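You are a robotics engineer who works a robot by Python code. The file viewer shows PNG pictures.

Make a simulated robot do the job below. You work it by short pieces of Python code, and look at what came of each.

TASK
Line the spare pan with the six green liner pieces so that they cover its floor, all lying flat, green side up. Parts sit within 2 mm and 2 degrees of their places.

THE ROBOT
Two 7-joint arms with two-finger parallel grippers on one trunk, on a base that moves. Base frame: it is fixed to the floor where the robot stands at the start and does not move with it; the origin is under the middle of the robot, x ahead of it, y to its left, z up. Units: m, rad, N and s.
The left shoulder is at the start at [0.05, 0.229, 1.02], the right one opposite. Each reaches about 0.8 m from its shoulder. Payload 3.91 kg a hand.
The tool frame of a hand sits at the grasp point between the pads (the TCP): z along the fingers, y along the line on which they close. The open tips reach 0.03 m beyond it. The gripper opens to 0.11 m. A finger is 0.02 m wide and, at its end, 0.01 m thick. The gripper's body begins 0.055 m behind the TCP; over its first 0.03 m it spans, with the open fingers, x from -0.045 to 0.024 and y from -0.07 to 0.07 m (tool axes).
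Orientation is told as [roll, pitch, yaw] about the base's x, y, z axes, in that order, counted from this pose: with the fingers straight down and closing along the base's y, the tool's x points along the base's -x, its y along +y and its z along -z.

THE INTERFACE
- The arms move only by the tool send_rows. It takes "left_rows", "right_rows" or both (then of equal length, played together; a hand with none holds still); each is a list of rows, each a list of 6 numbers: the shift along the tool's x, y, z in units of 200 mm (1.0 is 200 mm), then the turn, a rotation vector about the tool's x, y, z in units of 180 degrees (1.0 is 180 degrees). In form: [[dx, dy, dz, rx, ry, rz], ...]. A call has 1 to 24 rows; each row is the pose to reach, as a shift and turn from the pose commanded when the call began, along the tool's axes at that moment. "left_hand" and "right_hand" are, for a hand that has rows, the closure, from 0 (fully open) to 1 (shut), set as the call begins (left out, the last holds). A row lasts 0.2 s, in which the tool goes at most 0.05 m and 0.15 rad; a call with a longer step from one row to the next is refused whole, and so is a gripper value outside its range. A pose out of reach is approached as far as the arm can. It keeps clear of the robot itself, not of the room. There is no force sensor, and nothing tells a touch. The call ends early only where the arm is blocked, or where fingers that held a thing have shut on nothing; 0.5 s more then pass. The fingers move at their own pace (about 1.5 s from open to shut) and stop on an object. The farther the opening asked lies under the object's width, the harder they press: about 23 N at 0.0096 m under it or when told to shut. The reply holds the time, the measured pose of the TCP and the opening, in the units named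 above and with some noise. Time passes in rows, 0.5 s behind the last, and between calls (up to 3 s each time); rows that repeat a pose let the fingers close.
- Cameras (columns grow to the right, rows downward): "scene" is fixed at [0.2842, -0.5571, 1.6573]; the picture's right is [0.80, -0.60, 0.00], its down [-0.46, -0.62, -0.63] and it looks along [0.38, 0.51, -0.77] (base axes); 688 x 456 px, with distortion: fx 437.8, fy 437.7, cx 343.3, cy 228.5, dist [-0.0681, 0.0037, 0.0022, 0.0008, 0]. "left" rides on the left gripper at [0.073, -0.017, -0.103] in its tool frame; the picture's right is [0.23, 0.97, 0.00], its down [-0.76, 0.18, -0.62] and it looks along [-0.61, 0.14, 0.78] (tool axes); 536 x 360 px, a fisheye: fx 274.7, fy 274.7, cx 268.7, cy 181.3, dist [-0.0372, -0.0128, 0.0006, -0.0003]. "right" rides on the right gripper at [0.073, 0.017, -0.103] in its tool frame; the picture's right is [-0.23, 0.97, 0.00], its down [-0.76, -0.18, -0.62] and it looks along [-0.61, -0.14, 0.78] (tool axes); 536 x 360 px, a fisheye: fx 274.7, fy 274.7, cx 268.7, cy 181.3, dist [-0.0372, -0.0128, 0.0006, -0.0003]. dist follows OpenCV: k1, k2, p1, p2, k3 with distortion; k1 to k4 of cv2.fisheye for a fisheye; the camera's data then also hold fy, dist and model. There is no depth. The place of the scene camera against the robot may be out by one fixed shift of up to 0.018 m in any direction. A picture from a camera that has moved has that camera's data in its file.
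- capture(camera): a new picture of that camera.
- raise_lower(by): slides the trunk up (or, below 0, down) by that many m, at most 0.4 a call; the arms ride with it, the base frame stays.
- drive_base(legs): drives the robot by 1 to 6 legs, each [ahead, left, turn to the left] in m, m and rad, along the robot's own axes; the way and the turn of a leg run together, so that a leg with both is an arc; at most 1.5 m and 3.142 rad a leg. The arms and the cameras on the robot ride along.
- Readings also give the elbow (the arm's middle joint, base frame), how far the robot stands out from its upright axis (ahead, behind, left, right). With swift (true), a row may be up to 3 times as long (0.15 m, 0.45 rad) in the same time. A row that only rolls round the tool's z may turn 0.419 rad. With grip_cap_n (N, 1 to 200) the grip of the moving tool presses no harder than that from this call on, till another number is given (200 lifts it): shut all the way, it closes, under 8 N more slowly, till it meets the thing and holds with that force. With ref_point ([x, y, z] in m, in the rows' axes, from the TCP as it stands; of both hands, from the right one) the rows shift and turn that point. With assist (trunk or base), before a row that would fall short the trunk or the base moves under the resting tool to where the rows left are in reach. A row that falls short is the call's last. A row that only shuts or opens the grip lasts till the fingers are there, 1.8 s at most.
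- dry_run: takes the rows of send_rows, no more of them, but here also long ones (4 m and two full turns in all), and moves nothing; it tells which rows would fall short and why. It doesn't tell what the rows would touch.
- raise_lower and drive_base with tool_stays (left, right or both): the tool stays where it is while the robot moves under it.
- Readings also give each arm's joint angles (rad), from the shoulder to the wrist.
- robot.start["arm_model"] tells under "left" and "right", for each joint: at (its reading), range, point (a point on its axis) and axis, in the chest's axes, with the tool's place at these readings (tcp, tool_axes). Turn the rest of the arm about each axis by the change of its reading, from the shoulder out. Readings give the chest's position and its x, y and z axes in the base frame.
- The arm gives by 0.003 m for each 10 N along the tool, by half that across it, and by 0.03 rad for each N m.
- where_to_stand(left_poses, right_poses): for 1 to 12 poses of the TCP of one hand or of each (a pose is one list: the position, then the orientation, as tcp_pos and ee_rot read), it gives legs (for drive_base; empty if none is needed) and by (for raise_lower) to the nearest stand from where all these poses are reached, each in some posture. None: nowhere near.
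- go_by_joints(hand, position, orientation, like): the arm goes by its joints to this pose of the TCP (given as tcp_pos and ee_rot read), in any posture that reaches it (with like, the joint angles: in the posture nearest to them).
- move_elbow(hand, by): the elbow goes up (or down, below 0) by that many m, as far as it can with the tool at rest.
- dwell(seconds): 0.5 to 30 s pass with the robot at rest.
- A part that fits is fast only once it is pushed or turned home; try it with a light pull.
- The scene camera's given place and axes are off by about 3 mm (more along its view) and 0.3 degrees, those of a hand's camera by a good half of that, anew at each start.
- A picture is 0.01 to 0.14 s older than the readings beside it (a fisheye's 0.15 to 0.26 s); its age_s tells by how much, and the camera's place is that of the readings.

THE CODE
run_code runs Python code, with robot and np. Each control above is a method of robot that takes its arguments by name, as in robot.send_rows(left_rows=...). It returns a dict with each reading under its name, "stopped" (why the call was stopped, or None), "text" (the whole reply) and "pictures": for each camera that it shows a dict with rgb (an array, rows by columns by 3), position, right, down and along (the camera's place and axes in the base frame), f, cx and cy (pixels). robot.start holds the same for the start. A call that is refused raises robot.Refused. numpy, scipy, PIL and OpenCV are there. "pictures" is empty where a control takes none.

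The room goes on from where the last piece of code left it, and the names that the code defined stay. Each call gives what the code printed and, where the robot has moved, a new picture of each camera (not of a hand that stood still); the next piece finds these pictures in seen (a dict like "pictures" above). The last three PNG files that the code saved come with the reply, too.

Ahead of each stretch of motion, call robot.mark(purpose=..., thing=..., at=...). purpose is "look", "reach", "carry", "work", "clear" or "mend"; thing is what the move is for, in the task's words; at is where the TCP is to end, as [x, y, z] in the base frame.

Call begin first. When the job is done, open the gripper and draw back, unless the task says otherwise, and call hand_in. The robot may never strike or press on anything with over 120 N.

Request:
begin()

```text
The code runs in /workdir/runs/start0.
time: 0.0
left_tcp_pos: [0.4073, 0.0909, 1.175]
left_ee_rot: [-0.002, 0.0, 0.002]
left_gripper_width: 0.11
left_joint angles: [2.335, 0.353, -1.564, 1.269, -0.92, 2.011, -2.07]
left_elbow: [0.2659, 0.3162, 1.2279]
right_tcp_pos: [0.3175, -0.1521, 1.171]
right_ee_rot: [0.001, 0.0, 0.002]
right_gripper_width: 0.11
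right_joint angles: [2.443, 0.639, -1.527, 1.663, -0.759, 2.011, -1.909]
right_elbow: [0.2168, -0.3979, 1.2209]
trunk travel left (down, up): [-0.24, 0.263]
robot x, y, heading: [-0.0002, 0.0025, -0.003]
stands out: [0.453, 0.295, 0.379, 0.46]
chest position: [-0.0, 0.0008, 1.0199]
chest axes: [[1.0, 0.0, 0.0], [0.0, 1.0, 0.0], [0.0, 0.0, 1.0]]
at 0 s; pictures: scene, right, left
```

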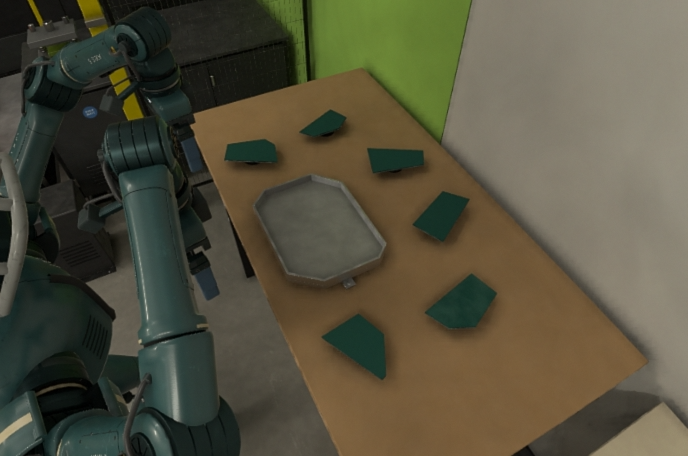

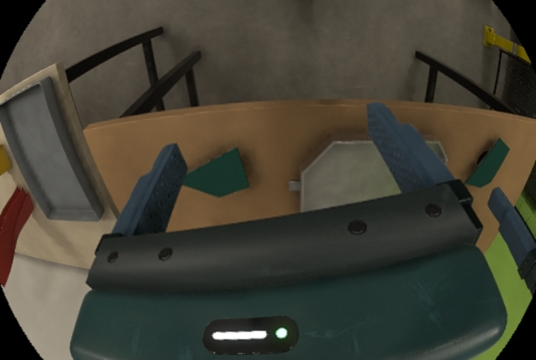

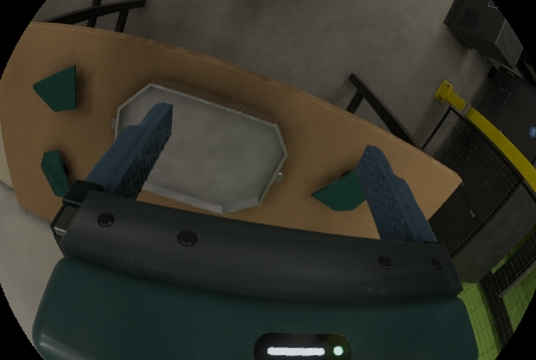

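```python
import cv2, json
from PIL import Image
S=robot.start
print(S.keys())
for k,v in S.items():
    if k not in('pictures','text'): print(k,v)
for c,p in S['pictures'].items():
    print(c,{k:v for k,v in p.items() if k!='rgb'})
def save(img,name,box=None,s=3):
    if box is not None:
        x0,y0,x1,y1=box; img=img[y0:y1,x0:x1]
    Image.fromarray(cv2.resize(np.ascontiguousarray(img),None,fx=s,fy=s,interpolation=cv2.INTER_CUBIC)).save(name)
save(S['pictures']['scene']['rgb'],'a.png',(200,90,520,400),4)
save(S['pictures']['left']['rgb'],'b.png',None,3)
save(S['pictures']['right']['rgb'],'c.png',None,3)
```

```text
dict_keys(['stopped', 'text', 'time', 'left_tcp_pos', 'left_ee_rot', 'left_gripper_width', 'left_joint angles', 'left_elbow', 'right_tcp_pos', 'right_ee_rot', 'right_gripper_width', 'right_joint angles', 'right_elbow', 'trunk travel left (down, up)', 'robot x, y, heading', 'stands out', 'chest position', 'chest axes', 'pictures', 'arm_model'])
stopped None
time 0.0
left_tcp_pos [0.4073, 0.0909, 1.175]
left_ee_rot [-0.002, 0.0, 0.002]
left_gripper_width 0.11
left_joint angles [2.335, 0.353, -1.564, 1.269, -0.92, 2.011, -2.07]
left_elbow [0.2659, 0.3162, 1.2279]
right_tcp_pos [0.3175, -0.1521, 1.171]
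right_ee_rot [0.001, 0.0, 0.002]
right_gripper_width 0.11
right_joint angles [2.443, 0.639, -1.527, 1.663, -0.759, 2.011, -1.909]
right_elbow [0.2168, -0.3979, 1.2209]
trunk travel left (down, up) [-0.24, 0.263]
robot x, y, heading [-0.0002, 0.0025, -0.003]
stands out [0.453, 0.295, 0.379, 0.46]
chest position [-0.0, 0.0008, 1.0199]
chest axes [[1.0, 0.0, 0.0], [0.0, 1.0, 0.0], [0.0, 0.0, 1.0]]
arm_model {'left': {'at': [2.3349, 0.35256, -1.56294, 1.26938, -0.92066, 2.00992, -2.06926], 'range': [[-1.15192, 2.96706], [-0.40143, 2.56563], [-2.56563, 2.56563], [0.03491, 2.51327], [-2.86234, 2.86234], [-2.00713, 2.00713], [-3.00197, 3.00197]], 'point': [[0.05, 0.1646, 0.0], [0.05, 0.229, 0.0], [0.113, 0.2611, 0.0604], [0.265, 0.3173, 0.2062], [0.3181, 0.2532, 0.258], [0.4067, 0.0913, 0.345], [0.4067, 0.0912, 0.29]], 'axis': [[0.0, -1.0, 0.0], [-0.6918, 0.0, 0.7221], [-0.6777, -0.3452, -0.6493], [0.6938, -0.0073, -0.7202], [-0.434, 0.7937, -0.4262], [0.8774, 0.4797, -0.0002], [-0.0004, 0.001, 1.0]], 'slides': [False, False, False, False, False, False, False], 'tcp': [0.4067, 0.0911, 0.155], 'tool_axes': [[-1.0, -0.0018, -0.0004], [-0.0018, 1.0, -0.001], [0.0004, -0.001, -1.0]]}, 'right': {'at': [2.44311, 0.63879, -1.52681, 1.664, -0.75852, 2.00992, -1.90852], 'range': [[-1.15192, 2.96706], [-0.40143, 2.56563], [-2.56563, 2.56563], [0.03491, 2.51327], [-2.86234, 2.86234], [-2.00713, 2.00713], [-3.00197, 3.00197]], 'point': [[0.05, -0.1646, 0.0], [0.05, -0.229, 0.0], [0.098, -0.2845, 0.0572], [0.217, -0.3978, 0.2003], [0.2568, -0.3262, 0.2542], [0.3179, -0.152, 0.341], [0.3179, -0.152, 0.286]], 'axis': [[0.0, -1.0, 0.0], [0.7658, 0.0, -0.6431], [0.5163, -0.5963, 0.6147], [-0.7819, -0.0353, 0.6224], [0.2999, 0.854, 0.4252], [-0.9435, 0.3314, -0.0003], [0.0002, -0.0001, -1.0]], 'slides':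 [False, False, False, False, False, False, False], 'tcp': [0.318, -0.152, 0.151], 'tool_axes': [[-1.0, 0.0, -0.0002], [0.0, 1.0, -0.0001], [0.0002, -0.0001, -1.0]]}}
scene {'position': array([ 0.2842, -0.5571,  1.6573]), 'right': array([ 0.8022, -0.5971,  0.    ]), 'down': array([-0.4624, -0.6211, -0.6328]), 'along': array([ 0.3778,  0.5076, -0.7743]), 'f': 437.8, 'cx': 343.3, 'cy': 228.5, 'fy': 437.7, 'dist': array([-0.0681,  0.0037,  0.0022,  0.0008,  0.    ]), 'model': 'radial', 'age_s': 0.109}
right {'position': array([ 0.2454, -0.1353,  1.273 ]), 'right': array([ 2.267e-01,  9.739e-01, -1.000e-04]), 'down': array([ 0.7617, -0.1773,  0.6232]), 'along': array([ 0.6069, -0.1414, -0.7821]), 'f': 274.7, 'cx': 268.7, 'cy': 181.3, 'fy': 274.7, 'dist': array([-0.0372, -0.0128,  0.0006, -0.0003]), 'model': 'fisheye', 'age_s': 0.193}
left {'position': array([0.337 , 0.0726, 1.2793]), 'right': array([-0.2292,  0.9733, -0.0015]), 'down': array([0.7612, 0.1802, 0.6229]), 'along': array([ 0.6067,  0.1417, -0.7823]), 'f': 274.7, 'cx': 268.7, 'cy': 181.3, 'fy': 274.7, 'dist': array([-0.0372, -0.0128,  0.0006, -0.0003]), 'model': 'fisheye', 'age_s': 0.242}
at 0 s; pictures: a.png, b.png, c.png
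```

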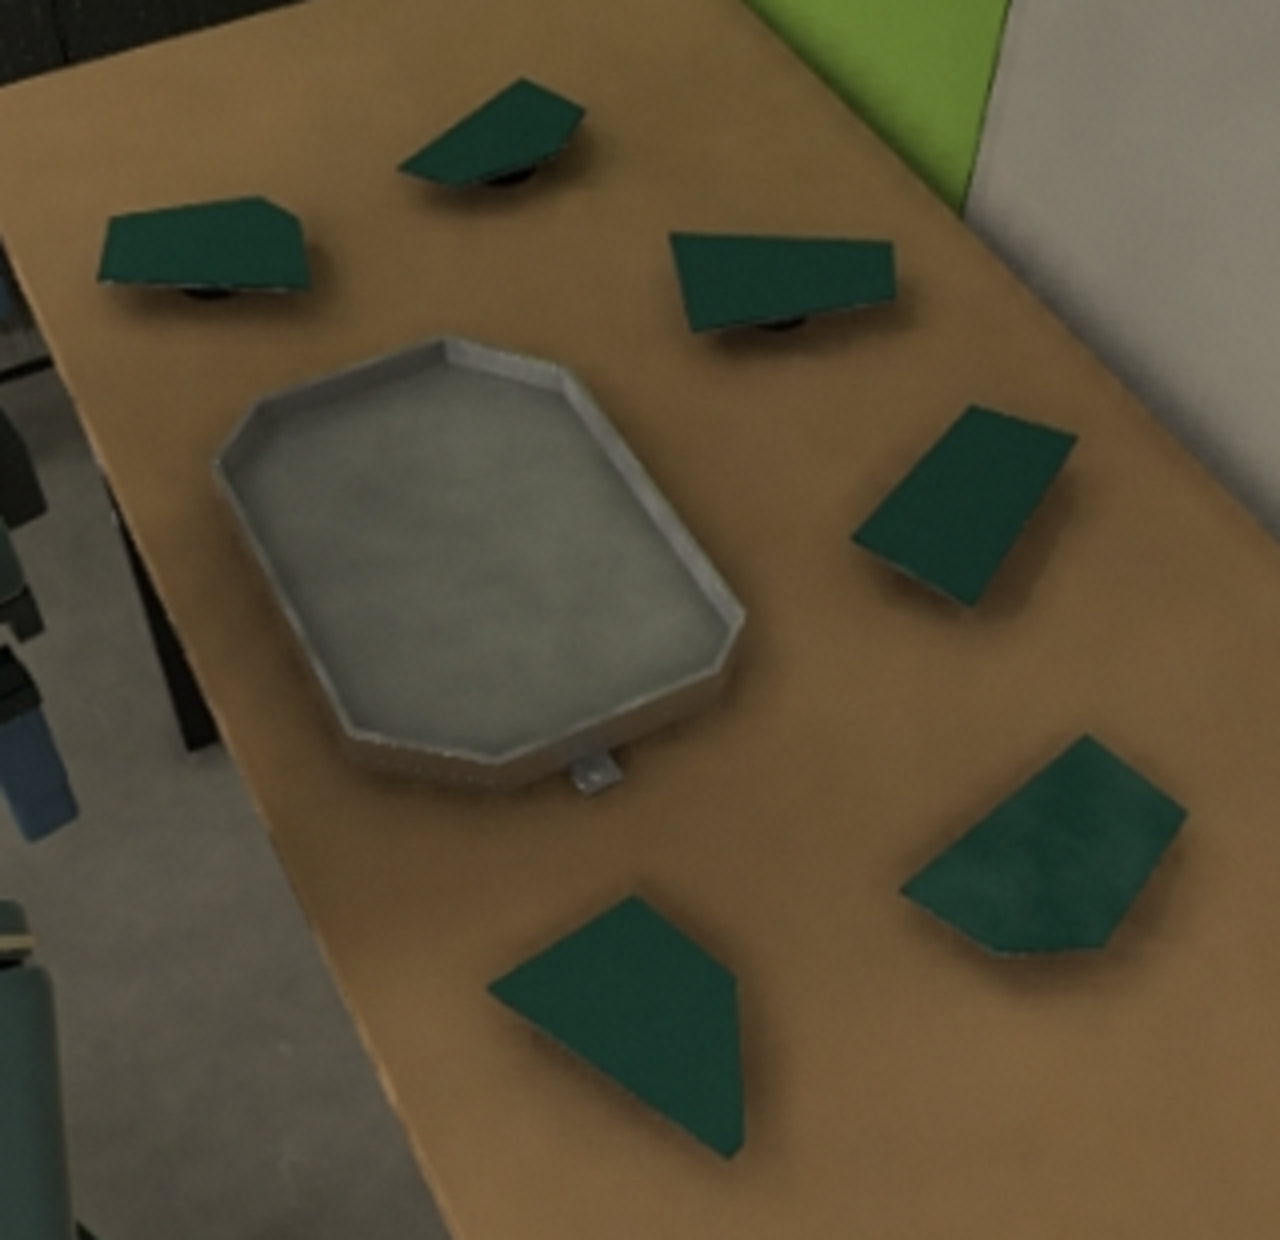

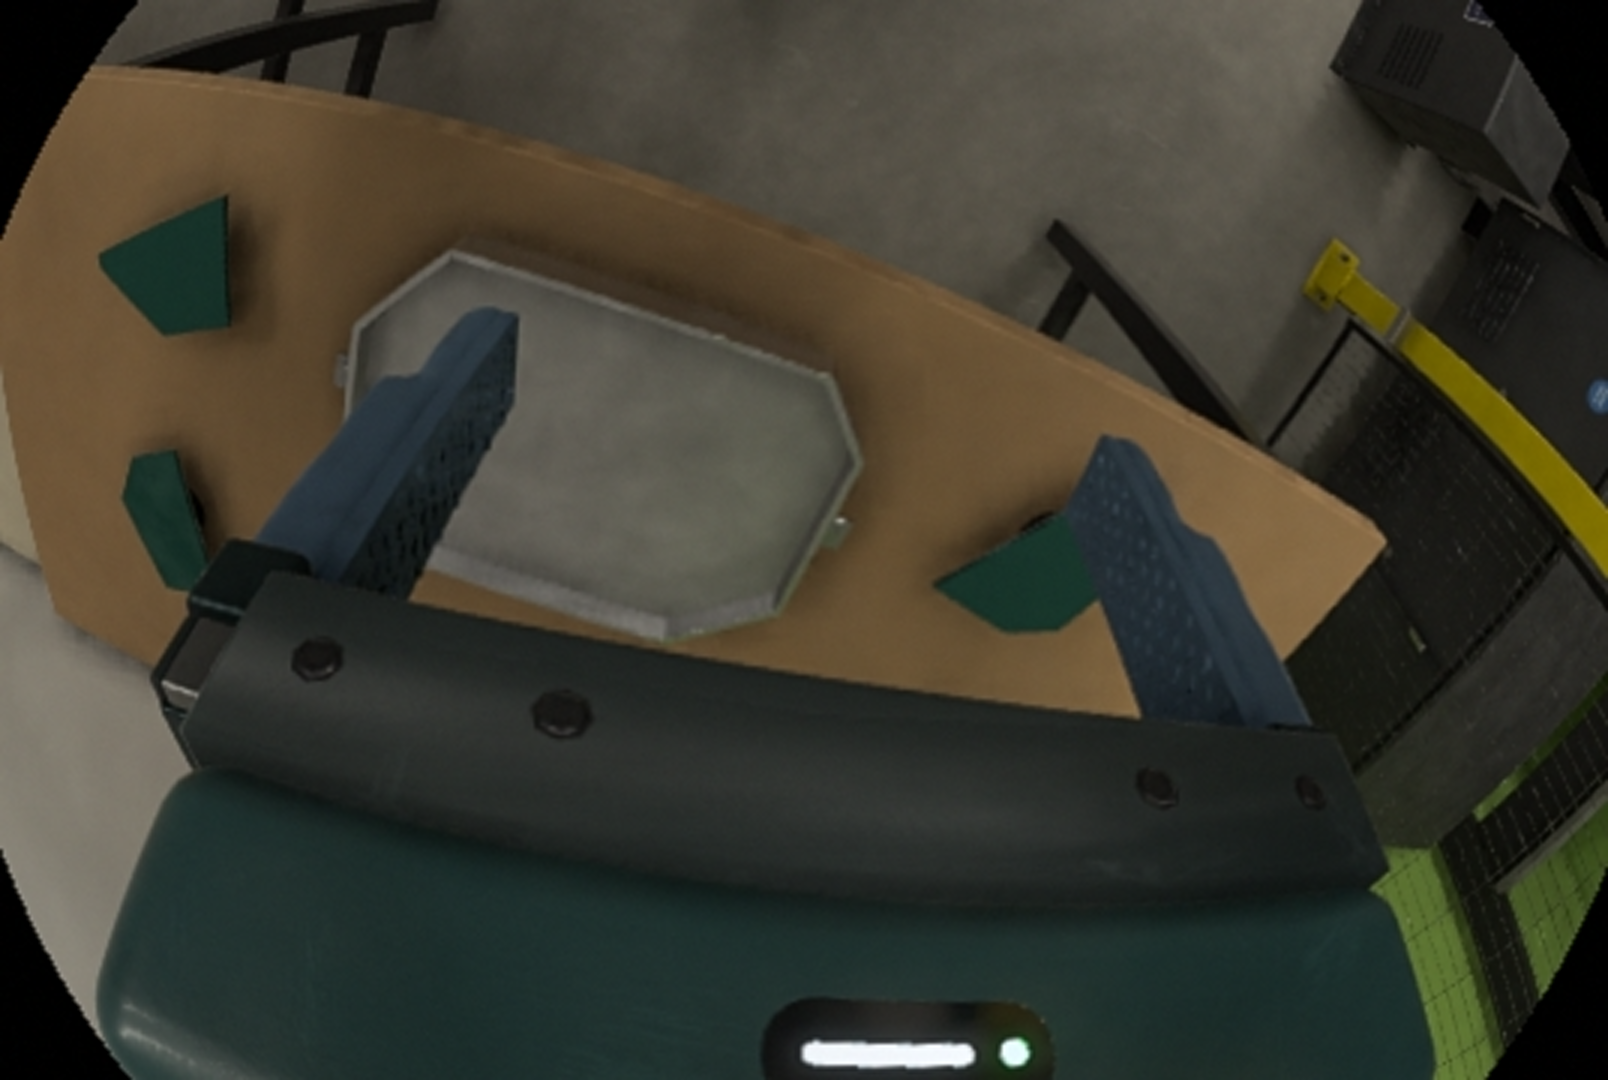

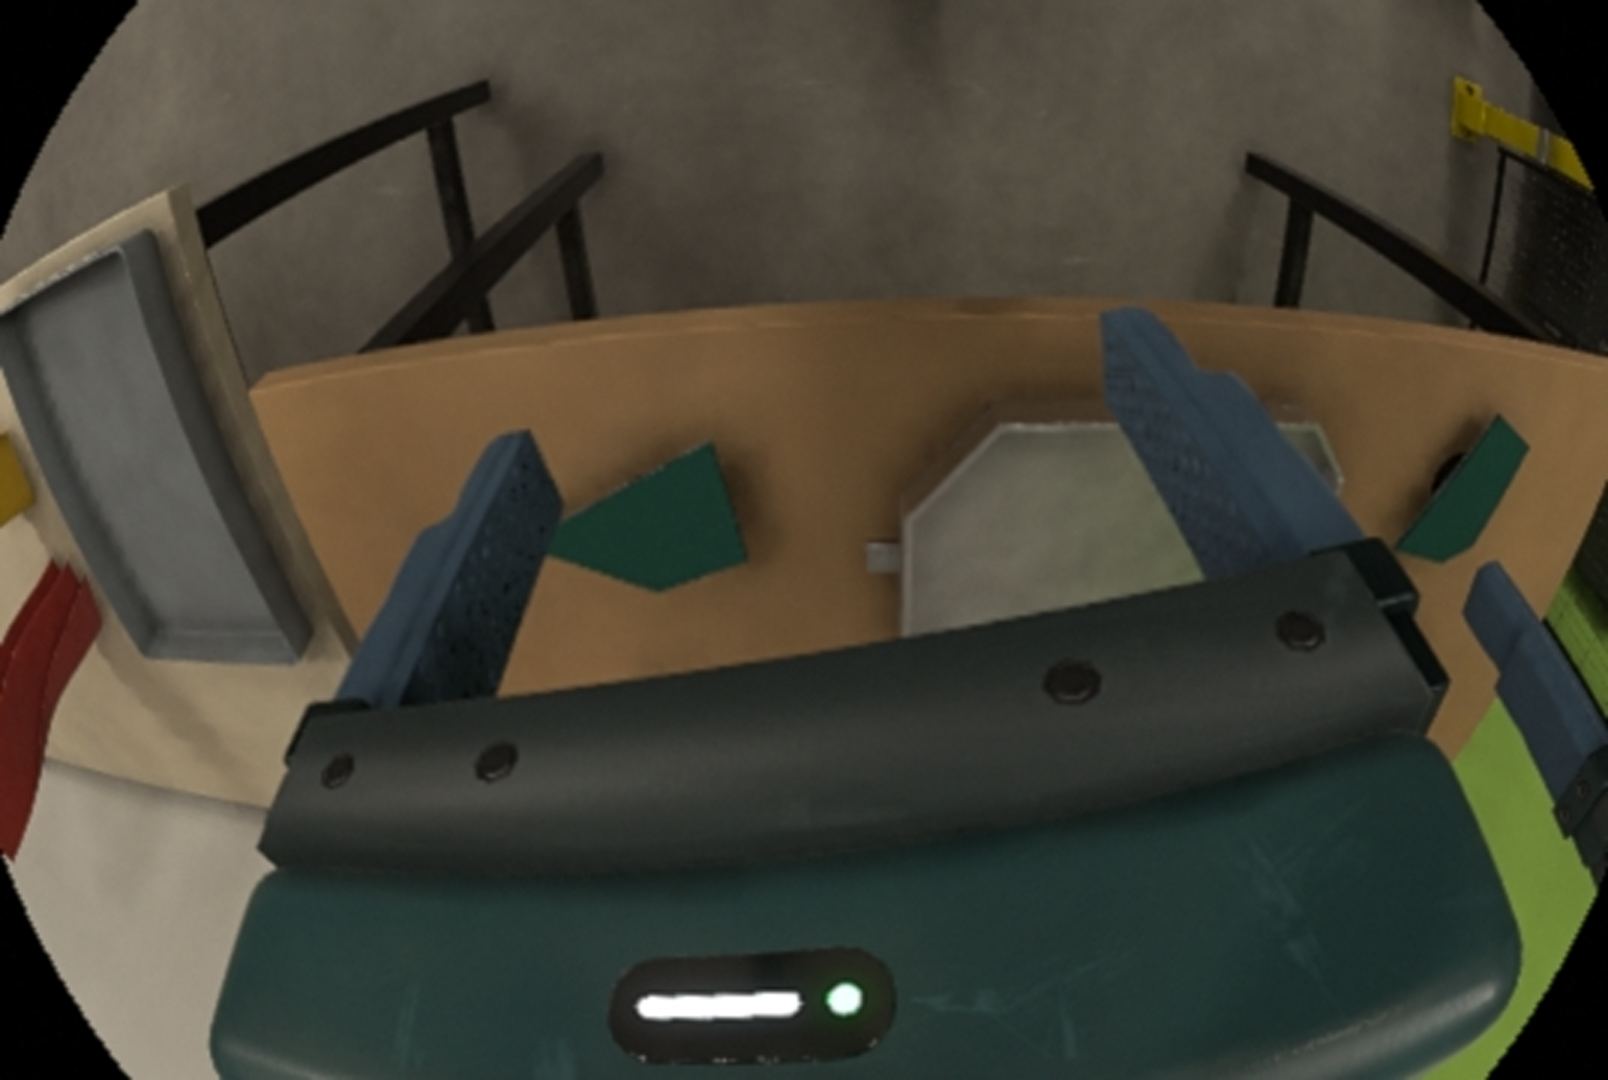

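```python
from scipy.spatial.transform import Rotation as Rot
from scipy.optimize import least_squares
def grab(cam,n=8):
    ps=[]
    for i in range(n):
        r=robot.capture(camera=cam)
        ps.append(r['pictures'][cam])
    p=dict(ps[-1])
    p['rgbf']=np.mean([q['rgb'].astype(np.float32) for q in ps],0)
    p['rgb']=np.clip(p['rgbf']+0.5,0,255).astype(np.uint8)
    for k in('position','right','down','along'):
        p[k]=np.mean([q[k] for q in ps],0)
    p['all']=ps
    return p,r
P0={}
for c in('scene','left','right'):
    P0[c],r=grab(c,8)
    print(c,np.std([q['position'] for q in P0[c]['all']],0),np.std([q['along'] for q in P0[c]['all']],0), np.std([q['rgb'].astype(float) for q in P0[c]['all']],0).mean())
print(r['text'])
def bright(im,g=1.6): return np.clip(255*(im/255.)**(1/g),0,255).astype(np.uint8)
save(bright(P0['scene']['rgbf']),'a.png',(210,95,440,200),7)
save(bright(P0['scene']['rgbf']),'b.png',(300,180,510,390),6)
save(bright(P0['right']['rgbf']),'c.png',(430,110,536,210),10)
```

```text
scene [0.00000000e+00 0.00000000e+00 2.22044605e-16] [5.55111512e-17 0.00000000e+00 1.11022302e-16] 0.6928361253988339
left [5.55111512e-17 0.00000000e+00 0.00000000e+00] [0.00000000e+00 2.77555756e-17 1.11022302e-16] 4.4182312817336875
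right [2.77555756e-17 0.00000000e+00 0.00000000e+00] [0.00000000e+00 0.00000000e+00 1.11022302e-16] 2.672472101288224
taken
at 0 s; pictures: a.png, b.png, c.png
```

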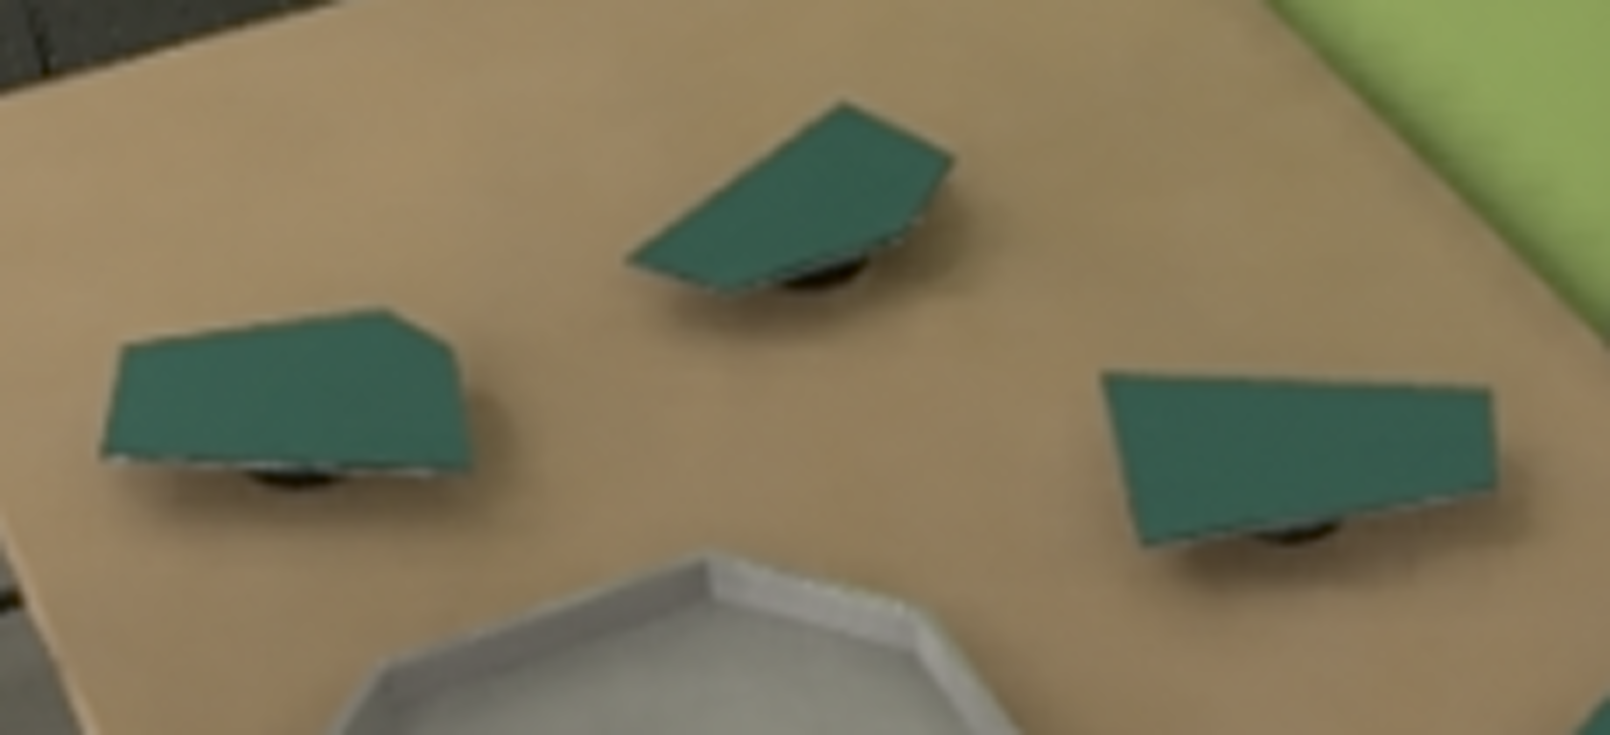

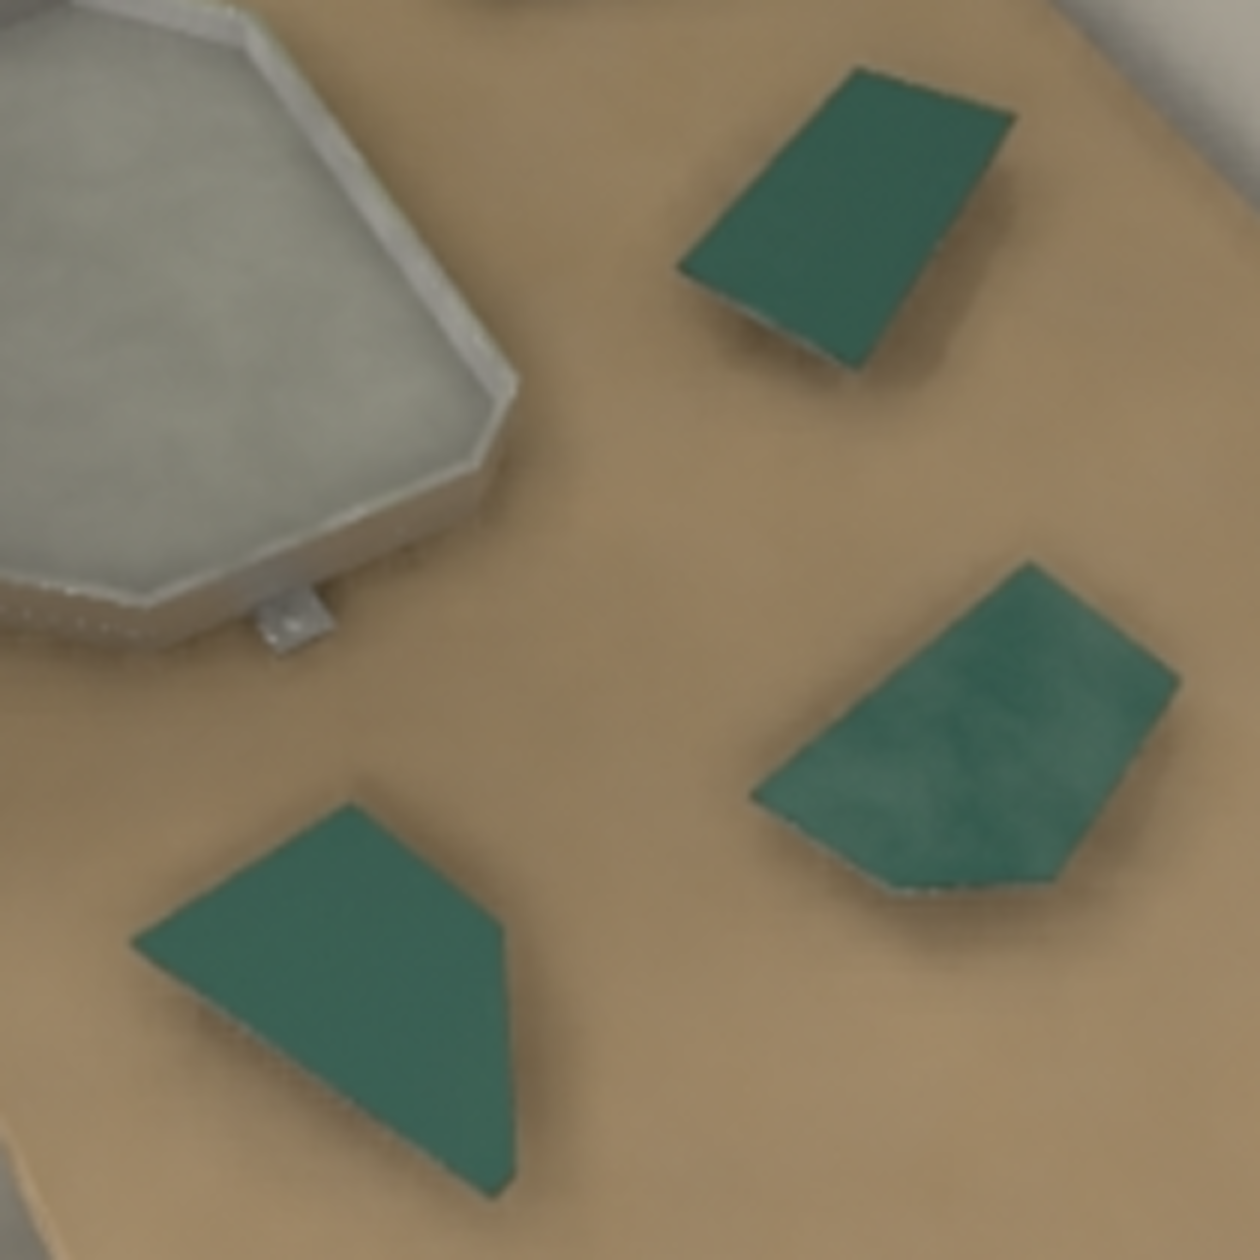

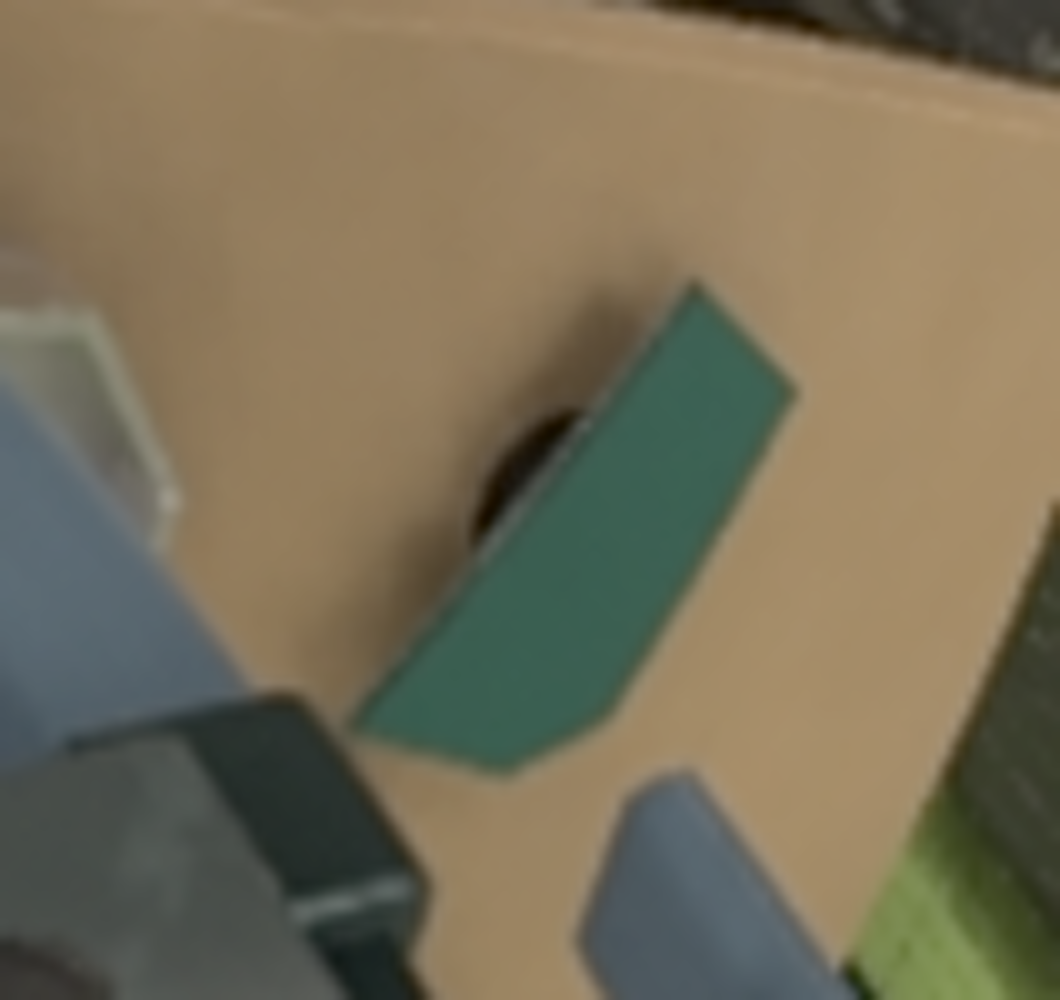

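```python
def camR(p):
    M=np.stack([p['right'],p['down'],p['along']],1)
    U,_,Vt=np.linalg.svd(M); return U@Vt
def projc(p,Xc):
    Xc=np.atleast_2d(Xc); d=p['dist']
    if p['model']=='fisheye':
        r=np.hypot(Xc[:,0],Xc[:,1])+1e-12; th=np.arctan2(r,Xc[:,2])
        td=th*(1+d[0]*th**2+d[1]*th**4+d[2]*th**6+d[3]*th**8)
        x=td*Xc[:,0]/r;y=td*Xc[:,1]/r
    else:
        a=Xc[:,0]/Xc[:,2];b=Xc[:,1]/Xc[:,2];r2=a*a+b*b
        k=1+d[0]*r2+d[1]*r2**2+d[4]*r2**3
        x=a*k+2*d[2]*a*b+d[3]*(r2+2*a*a); y=b*k+d[2]*(r2+2*b*b)+2*d[3]*a*b
    return np.stack([p['f']*x+p['cx'],p['fy']*y+p['cy']],1)
def proj(p,X):
    return projc(p,(np.atleast_2d(X)-p['position'])@camR(p))
def raysc(p,uv):
    uv=np.atleast_2d(np.array(uv,float)); d=p['dist']
    x=(uv[:,0]-p['cx'])/p['f']; y=(uv[:,1]-p['cy'])/p['fy']
    if p['model']=='fisheye':
        td=np.hypot(x,y)+1e-12; th=td.copy()
        for i in range(20):
            f=th*(1+d[0]*th**2+d[1]*th**4+d[2]*th**6+d[3]*th**8)-td
            th-=f/(1+3*d[0]*th**2+5*d[1]*th**4+7*d[2]*th**6+9*d[3]*th**8)
        return np.stack([np.sin(th)*x/td,np.sin(th)*y/td,np.cos(th)],1)
    a=x.copy();b=y.copy()
    for i in range(30):
        r2=a*a+b*b;k=1+d[0]*r2+d[1]*r2**2+d[4]*r2**3
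        a,b=(x-2*d[2]*a*b-d[3]*(r2+2*a*a))/k,(y-d[2]*(r2+2*b*b)-2*d[3]*a*b)/k
    v=np.stack([a,b,np.ones_like(a)],1); return v/np.linalg.norm(v,axis=1,keepdims=True)
def rays(p,uv): return raysc(p,uv)@camR(p).T
def onz(p,uv,z):
    d=rays(p,uv); return p['position']+d*((z-p['position'][2])/d[:,2])[:,None]
def tri(obs):
    A=np.zeros((3,3));b=np.zeros(3)
    for p,uv in obs:
        d=rays(p,uv)[0];M=np.eye(3)-np.outer(d,d);A+=M;b+=M@p['position']
    X=np.linalg.solve(A,b)
    return X,[np.round(proj(p,X)[0]-uv,1) for p,uv in obs]
np.set_printoptions(precision=4,suppress=True,linewidth=160)
sc=lambda x,y:(200+(x+.5)/4-.5,90+(y+.5)/4-.5)
h=lambda x,y:((x+.5)/3-.5,(y+.5)/3-.5)
Sc,L0,R0=P0['scene'],P0['left'],P0['right']
pts={'F0':(sc(487,988),h(228,195),h(713,442)),'F1':(sc(634,895),h(230,327),h(747,561)),'F2':(sc(735,978),h(165,335),h(660,591)),
'A0':(sc(310,288),h(934,584),h(1397,549)),'A1':(sc(301,219),h(1006,633),h(1443,562)),'A2':(sc(262,197),h(1057,629),h(1472,545)),
'pan0':(sc(353,734),h(453,252),h(1001,426)),'pan1':(sc(497,762),h(355,326),h(905,517)),'pan2':(sc(214,465),h(830,375),h(1318,425)),'screw':(sc(596,776),h(341,370),h(882,557))}
for k,(a,b,c) in pts.items():
    print(k,tri([(L0,b),(R0,c)]),tri([(Sc,a),(L0,b),(R0,c)]))
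```

```text
F0 (array([ 0.4674, -0.2412,  0.8825]), [array([ 0.6, -1. ]), array([-0.2,  1.1])]) (array([ 0.4673, -0.2398,  0.8849]), [array([-0.5,  0.9]), array([ 0.4, -0.6]), array([0.5, 1.7])])
F1 (array([ 0.5566, -0.2465,  0.8809]), [array([ 0.6, -1.1]), array([-0.2,  1.3])]) (array([ 0.5538, -0.2433,  0.8861]), [array([-0.1,  0.9]), array([ 0.2, -1.1]), array([0.9, 1.7])])
F2 (array([ 0.5645, -0.3067,  0.8858]), [array([ 0.6, -1.2]), array([-0.2,  1.4])]) (array([ 0.565 , -0.3063,  0.8864]), [array([-0.4,  0.7]), array([ 0.6, -0.8]), array([0.1, 1.7])])
A0 (array([0.6533, 0.2306, 0.8855]), [array([ 0.3, -0.6]), array([-0.1,  0.5])]) (array([0.6556, 0.2322, 0.8844]), [array([-0.2,  0.8]), array([0.7, 0.1]), array([-0. ,  0.9])])
A1 (array([0.6861, 0.2963, 0.8828]), [array([ 0.5, -0.8]), array([-0.2,  0.8])]) (array([0.688 , 0.2979, 0.8822]), [array([-0. ,  0.8]), array([ 0.8, -0.3]), array([-0. ,  1.1])])
A2 (array([0.679 , 0.3341, 0.8789]), [array([ 0.4, -0.6]), array([-0.1,  0.6])]) (array([0.6787, 0.3343, 0.8809]), [array([0.2, 1.2]), array([0.7, 0. ]), array([0.4, 1. ])])
pan0 (array([ 0.4923, -0.0821,  0.8833]), [array([ 0.7, -1.2]), array([-0.2,  1.3])]) (array([ 0.4922, -0.0812,  0.8862]), [array([-0.5,  1.2]), array([ 0.6, -0.6]), array([0.7, 2. ])])
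pan1 (array([ 0.545 , -0.1455,  0.8817]), [array([ 0.8, -1.4]), array([-0.2,  1.6])]) (array([ 0.5421, -0.1427,  0.8886]), [array([-0.2,  1.6]), array([ 0.3, -1.1]), array([1.4, 2.4])])
pan2 (array([0.5266, 0.1297, 0.8847]), [array([ 0.3, -0.4]), array([-0.1,  0.4])]) (array([0.5272, 0.1301, 0.8863]), [array([-0.4,  1.1]), array([0.5, 0.3]), array([0.4, 1.1])])
screw (array([ 0.5844, -0.1653,  0.8674]), [array([ 0.8, -1.4]), array([-0.2,  1.6])]) (array([ 0.5874, -0.1661,  0.8649]), [array([-0.7,  0.8]), array([ 1.1, -0.7]), array([-0.4,  2. ])])
at 0 s; pictures: none, as the robot has not moved
```

```python
from scipy.ndimage import map_coordinates
def ortho(p,z,xr,yr,res=0.001,g=1.6):
    xs=np.arange(xr[1],xr[0],-res); ys=np.arange(yr[1],yr[0],-res)
    X,Y=np.meshgrid(xs,ys,indexing='ij')
    uv=proj(p,np.stack([X.ravel(),Y.ravel(),np.full(X.size,z)],1)).reshape(X.shape+(2,)).astype(np.float32)
    im=p.get('rgbf',p['rgb']).astype(np.float32)
    return bright(np.clip(cv2.remap(im,uv[...,0],uv[...,1],cv2.INTER_CUBIC),0,255),g)
def samp(im,uv):
    return np.stack([map_coordinates(im[...,c],[uv[...,1],uv[...,0]],order=1,mode='nearest') for c in range(3)],-1)
init={'A':[(98,281),(310,288),(301,219),(262,197),(109,217)],
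'B':[(397,168),(450,187),(560,152),(586,110),(522,78)],
'C':[(669,232),(692,332),(896,298),(892,241)],
'D':[(851,538),(972,605),(1078,437),(972,405)],
'E':[(899,890),(993,952),(1103,947),(1188,814),(1086,734)],
'F':[(487,988),(730,1160),(744,1144),(735,978),(634,895)]}
ZT=0.885
poly={k:onz(Sc,[sc(*q) for q in v],ZT)[:,:2] for k,v in init.items()}
def desc(P):
    e=np.roll(P,-1,0)-P; L=np.linalg.norm(e,axis=1); a=np.degrees(np.arctan2(e[:,1],e[:,0]))
    ang=180-((a-np.roll(a,1))%360)
    area=.5*np.sum(P[:,0]*np.roll(P[:,1],-1)-P[:,1]*np.roll(P[:,0],-1))
    return 'len',np.round(L*1000,1),'ang',np.round(ang,1),'dir',np.round(a,1),'area',round(area*1e4,1)
for k in poly: print(k,poly[k].mean(0),*desc(poly[k]))
pan0=onz(Sc,[sc(*q) for q in [(353,734),(497,762),(718,668),(744,614),(564,370),(444,339),(260,402),(214,465)]],0.886)[:,:2]
print(pan0,*desc(pan0))
Image.fromarray(ortho(Sc,ZT,(0.35,1.05),(-0.6,0.5),0.0008)).save('a.png')
Image.fromarray(ortho(L0,ZT,(0.44,0.75),(-0.2,0.22),0.0003)).save('b.png')
```

```text
A [0.6314 0.314 ] len [141.5  70.9  37.8 104.8  65.3] ang [ 96.8  76.1 139.4 130.1  97.5] dir [ -39.9   63.9  104.5  154.4 -123.1] area 106.9
B [0.85   0.2875] len [ 43.6  85.2  52.3  61.3 135.9] ang [ 80.  124.  137.8 109.   89.2] dir [ -65.7   -9.6   32.6  103.6 -165.6] area 83.3
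C [0.916  0.0571] len [ 98.2 138.1  56.6 149.8] ang [ 80.2  83.  107.7  89.1] dir [-120.1  -23.    49.2  140.1] area 109.7
D [ 0.876  -0.1515] len [ 79.5 153.4  66.5 136.8] ang [ 89.   85.3  80.7 105. ] dir [ -74.4   20.4  119.7 -165.4] area 104.7
E [ 0.7348 -0.3545] len [ 53.7  54.2  94.2  65.9 143.2] ang [ 78.8 138.6 130.4 100.2  92. ] dir [ -75.6  -34.3   15.4   95.2 -176.8] area 101.5
F [ 0.5237 -0.3054] len [138.7   9.9  81.   64.8  86.5] ang [ 71.8  95.6 137.9 132.9 101.9] dir [-73.5  10.9  53.  100.1 178.3] area 82.1
[[ 0.4947 -0.079 ]
 [ 0.5455 -0.1384]
 [ 0.6758 -0.1607]
 [ 0.7108 -0.141 ]
 [ 0.7444  0.0724]
 [ 0.7     0.1404]
 [ 0.5782  0.162 ]
 [ 0.5297  0.133 ]] len [ 78.2 132.2  40.2 216.1  81.2 123.7  56.5 214.9] ang [130.  140.3 140.9 128.3 137.9 133.3 139.  130.3] dir [ -49.4   -9.7   29.4   81.   123.2  169.9 -149.   -99.4] area 626.9
at 0 s; pictures: a.png, b.png
```

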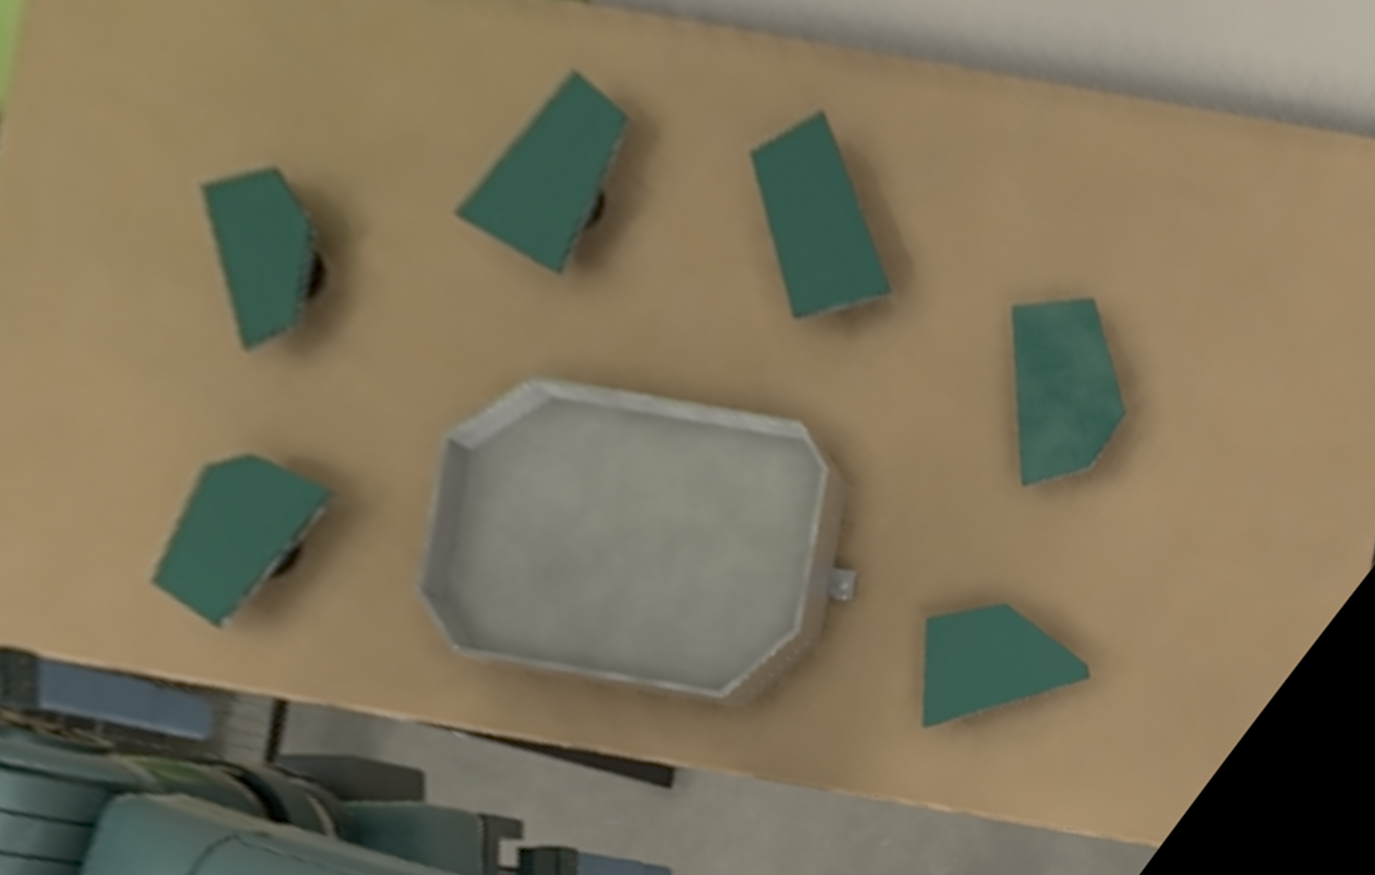

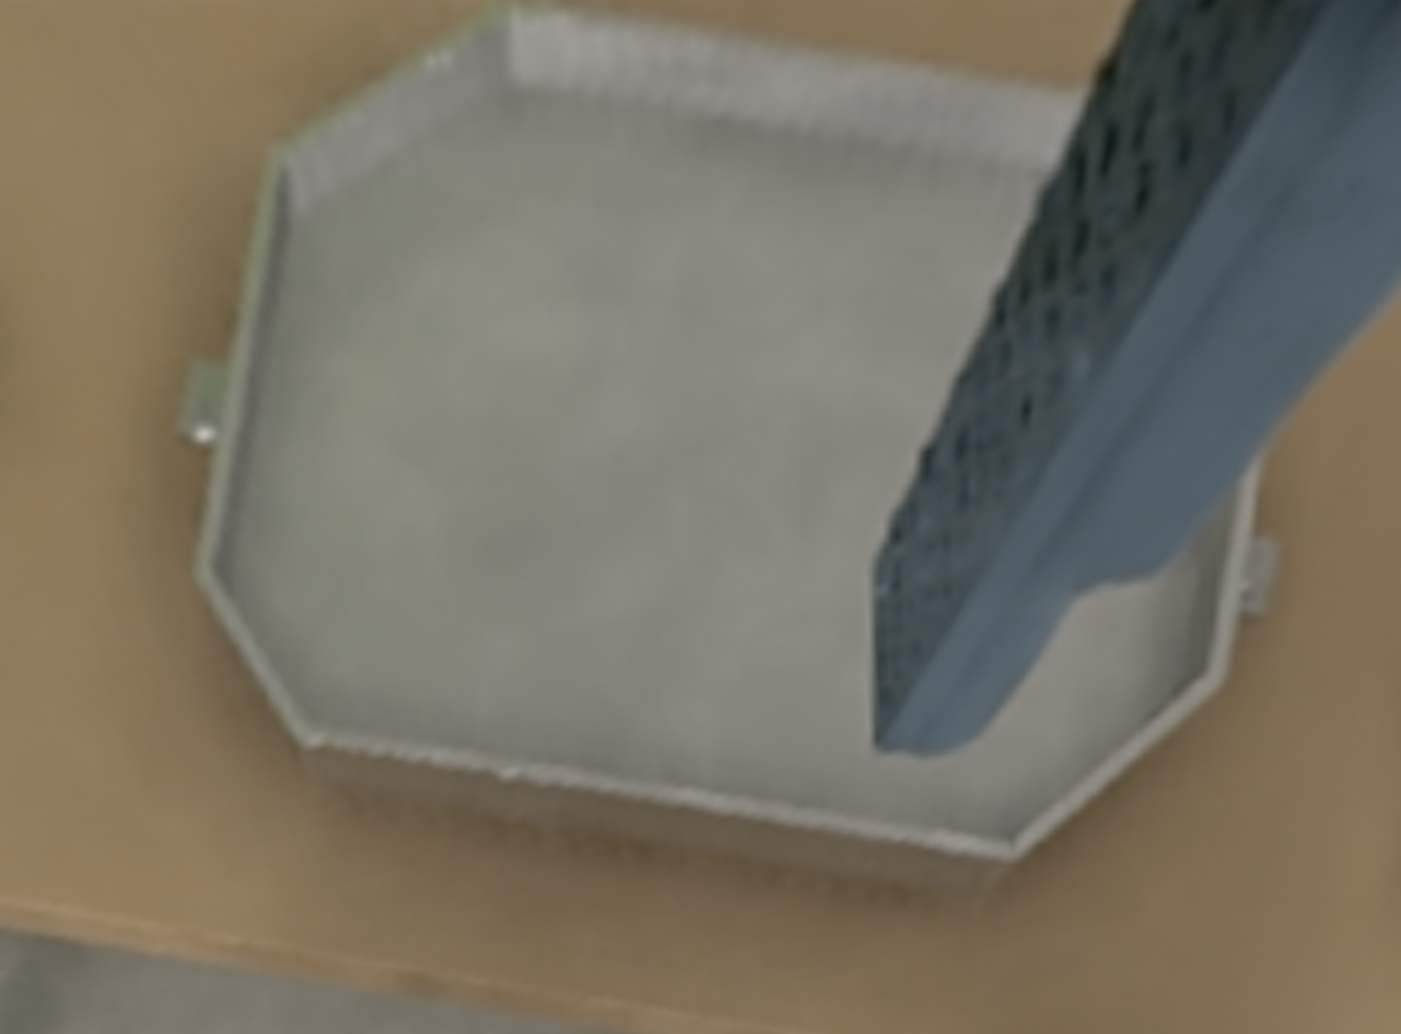

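```python
print('table edge',onz(Sc,[(191,114),(265,298),(340,455),(362,68),(648,362)],0.86))
print(onz(R0,[h(253,392),h(800,321),h(1400,339)],0.86))
print(tri([(L0,h(1055,222)),(R0,h(1250,155))]))
def cen(P):
    Q=np.roll(P,-1,0);c=P[:,0]*Q[:,1]-Q[:,0]*P[:,1]
    return ((P+Q)*c[:,None]).sum(0)/(3*c.sum())
for k in poly: print(k,cen(poly[k]))
def pose(xy,z,yaw): return [float(xy[0]),float(xy[1]),z,0,0,float(np.radians(yaw))]
for kw in [dict(left_poses=[pose(cen(poly['C']),0.912,-31)]),dict(right_poses=[pose(cen(poly['D']),0.912,17)]),dict(left_poses=[pose(cen(poly['B']),0.912,0)]),
  dict(left_poses=[pose(cen(poly['C']),0.912,-31),pose(cen(poly['B']),0.912,0),pose((0.56,-0.08),0.9,-37)],right_poses=[pose(cen(poly['D']),0.912,17),pose(cen(poly['E']),0.912,9),pose((0.56,0.09),0.9,75)])]:
    try:
        r=robot.where_to_stand(**kw); print(r['text'])
    except robot.Refused as e: print('ref',e)
save(bright(Sc['rgbf'],2.2),'a.png',(0,0,344,456),3)
```

```text
table edge [[ 0.5702  0.6057  0.86  ]
 [ 0.4302 -0.087   0.86  ]
 [ 0.3768 -0.4231  0.86  ]
 [ 1.1472  0.4957  0.86  ]
 [ 0.9488 -0.6556  0.86  ]]
[[ 0.3536 -0.5427  0.86  ]
 [ 0.4147 -0.1787  0.86  ]
 [ 0.4848  0.2135  0.86  ]]
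(array([0.5717, 0.525 , 0.0498]), [array([ 0.1, -0.1]), array([-0. ,  0.2])])
A [0.6243 0.3123]
B [0.8502 0.2918]
C [0.9108 0.061 ]
D [ 0.874  -0.1529]
E [ 0.74   -0.3502]
F [ 0.5206 -0.2922]
legs: [[0.225, 0.0, 0.0], [0.0, 0.0, -1.047]]
by: 0.0
legs: [[0.225, 0.0, 0.0], [0.0, 0.0, 0.524]]
by: 0.1
legs: [[0.3, 0.075, 0.0], [0.0, 0.0, -0.262]]
by: 0.0
legs: None
by: None
at 0 s; pictures: scene, a.png
```

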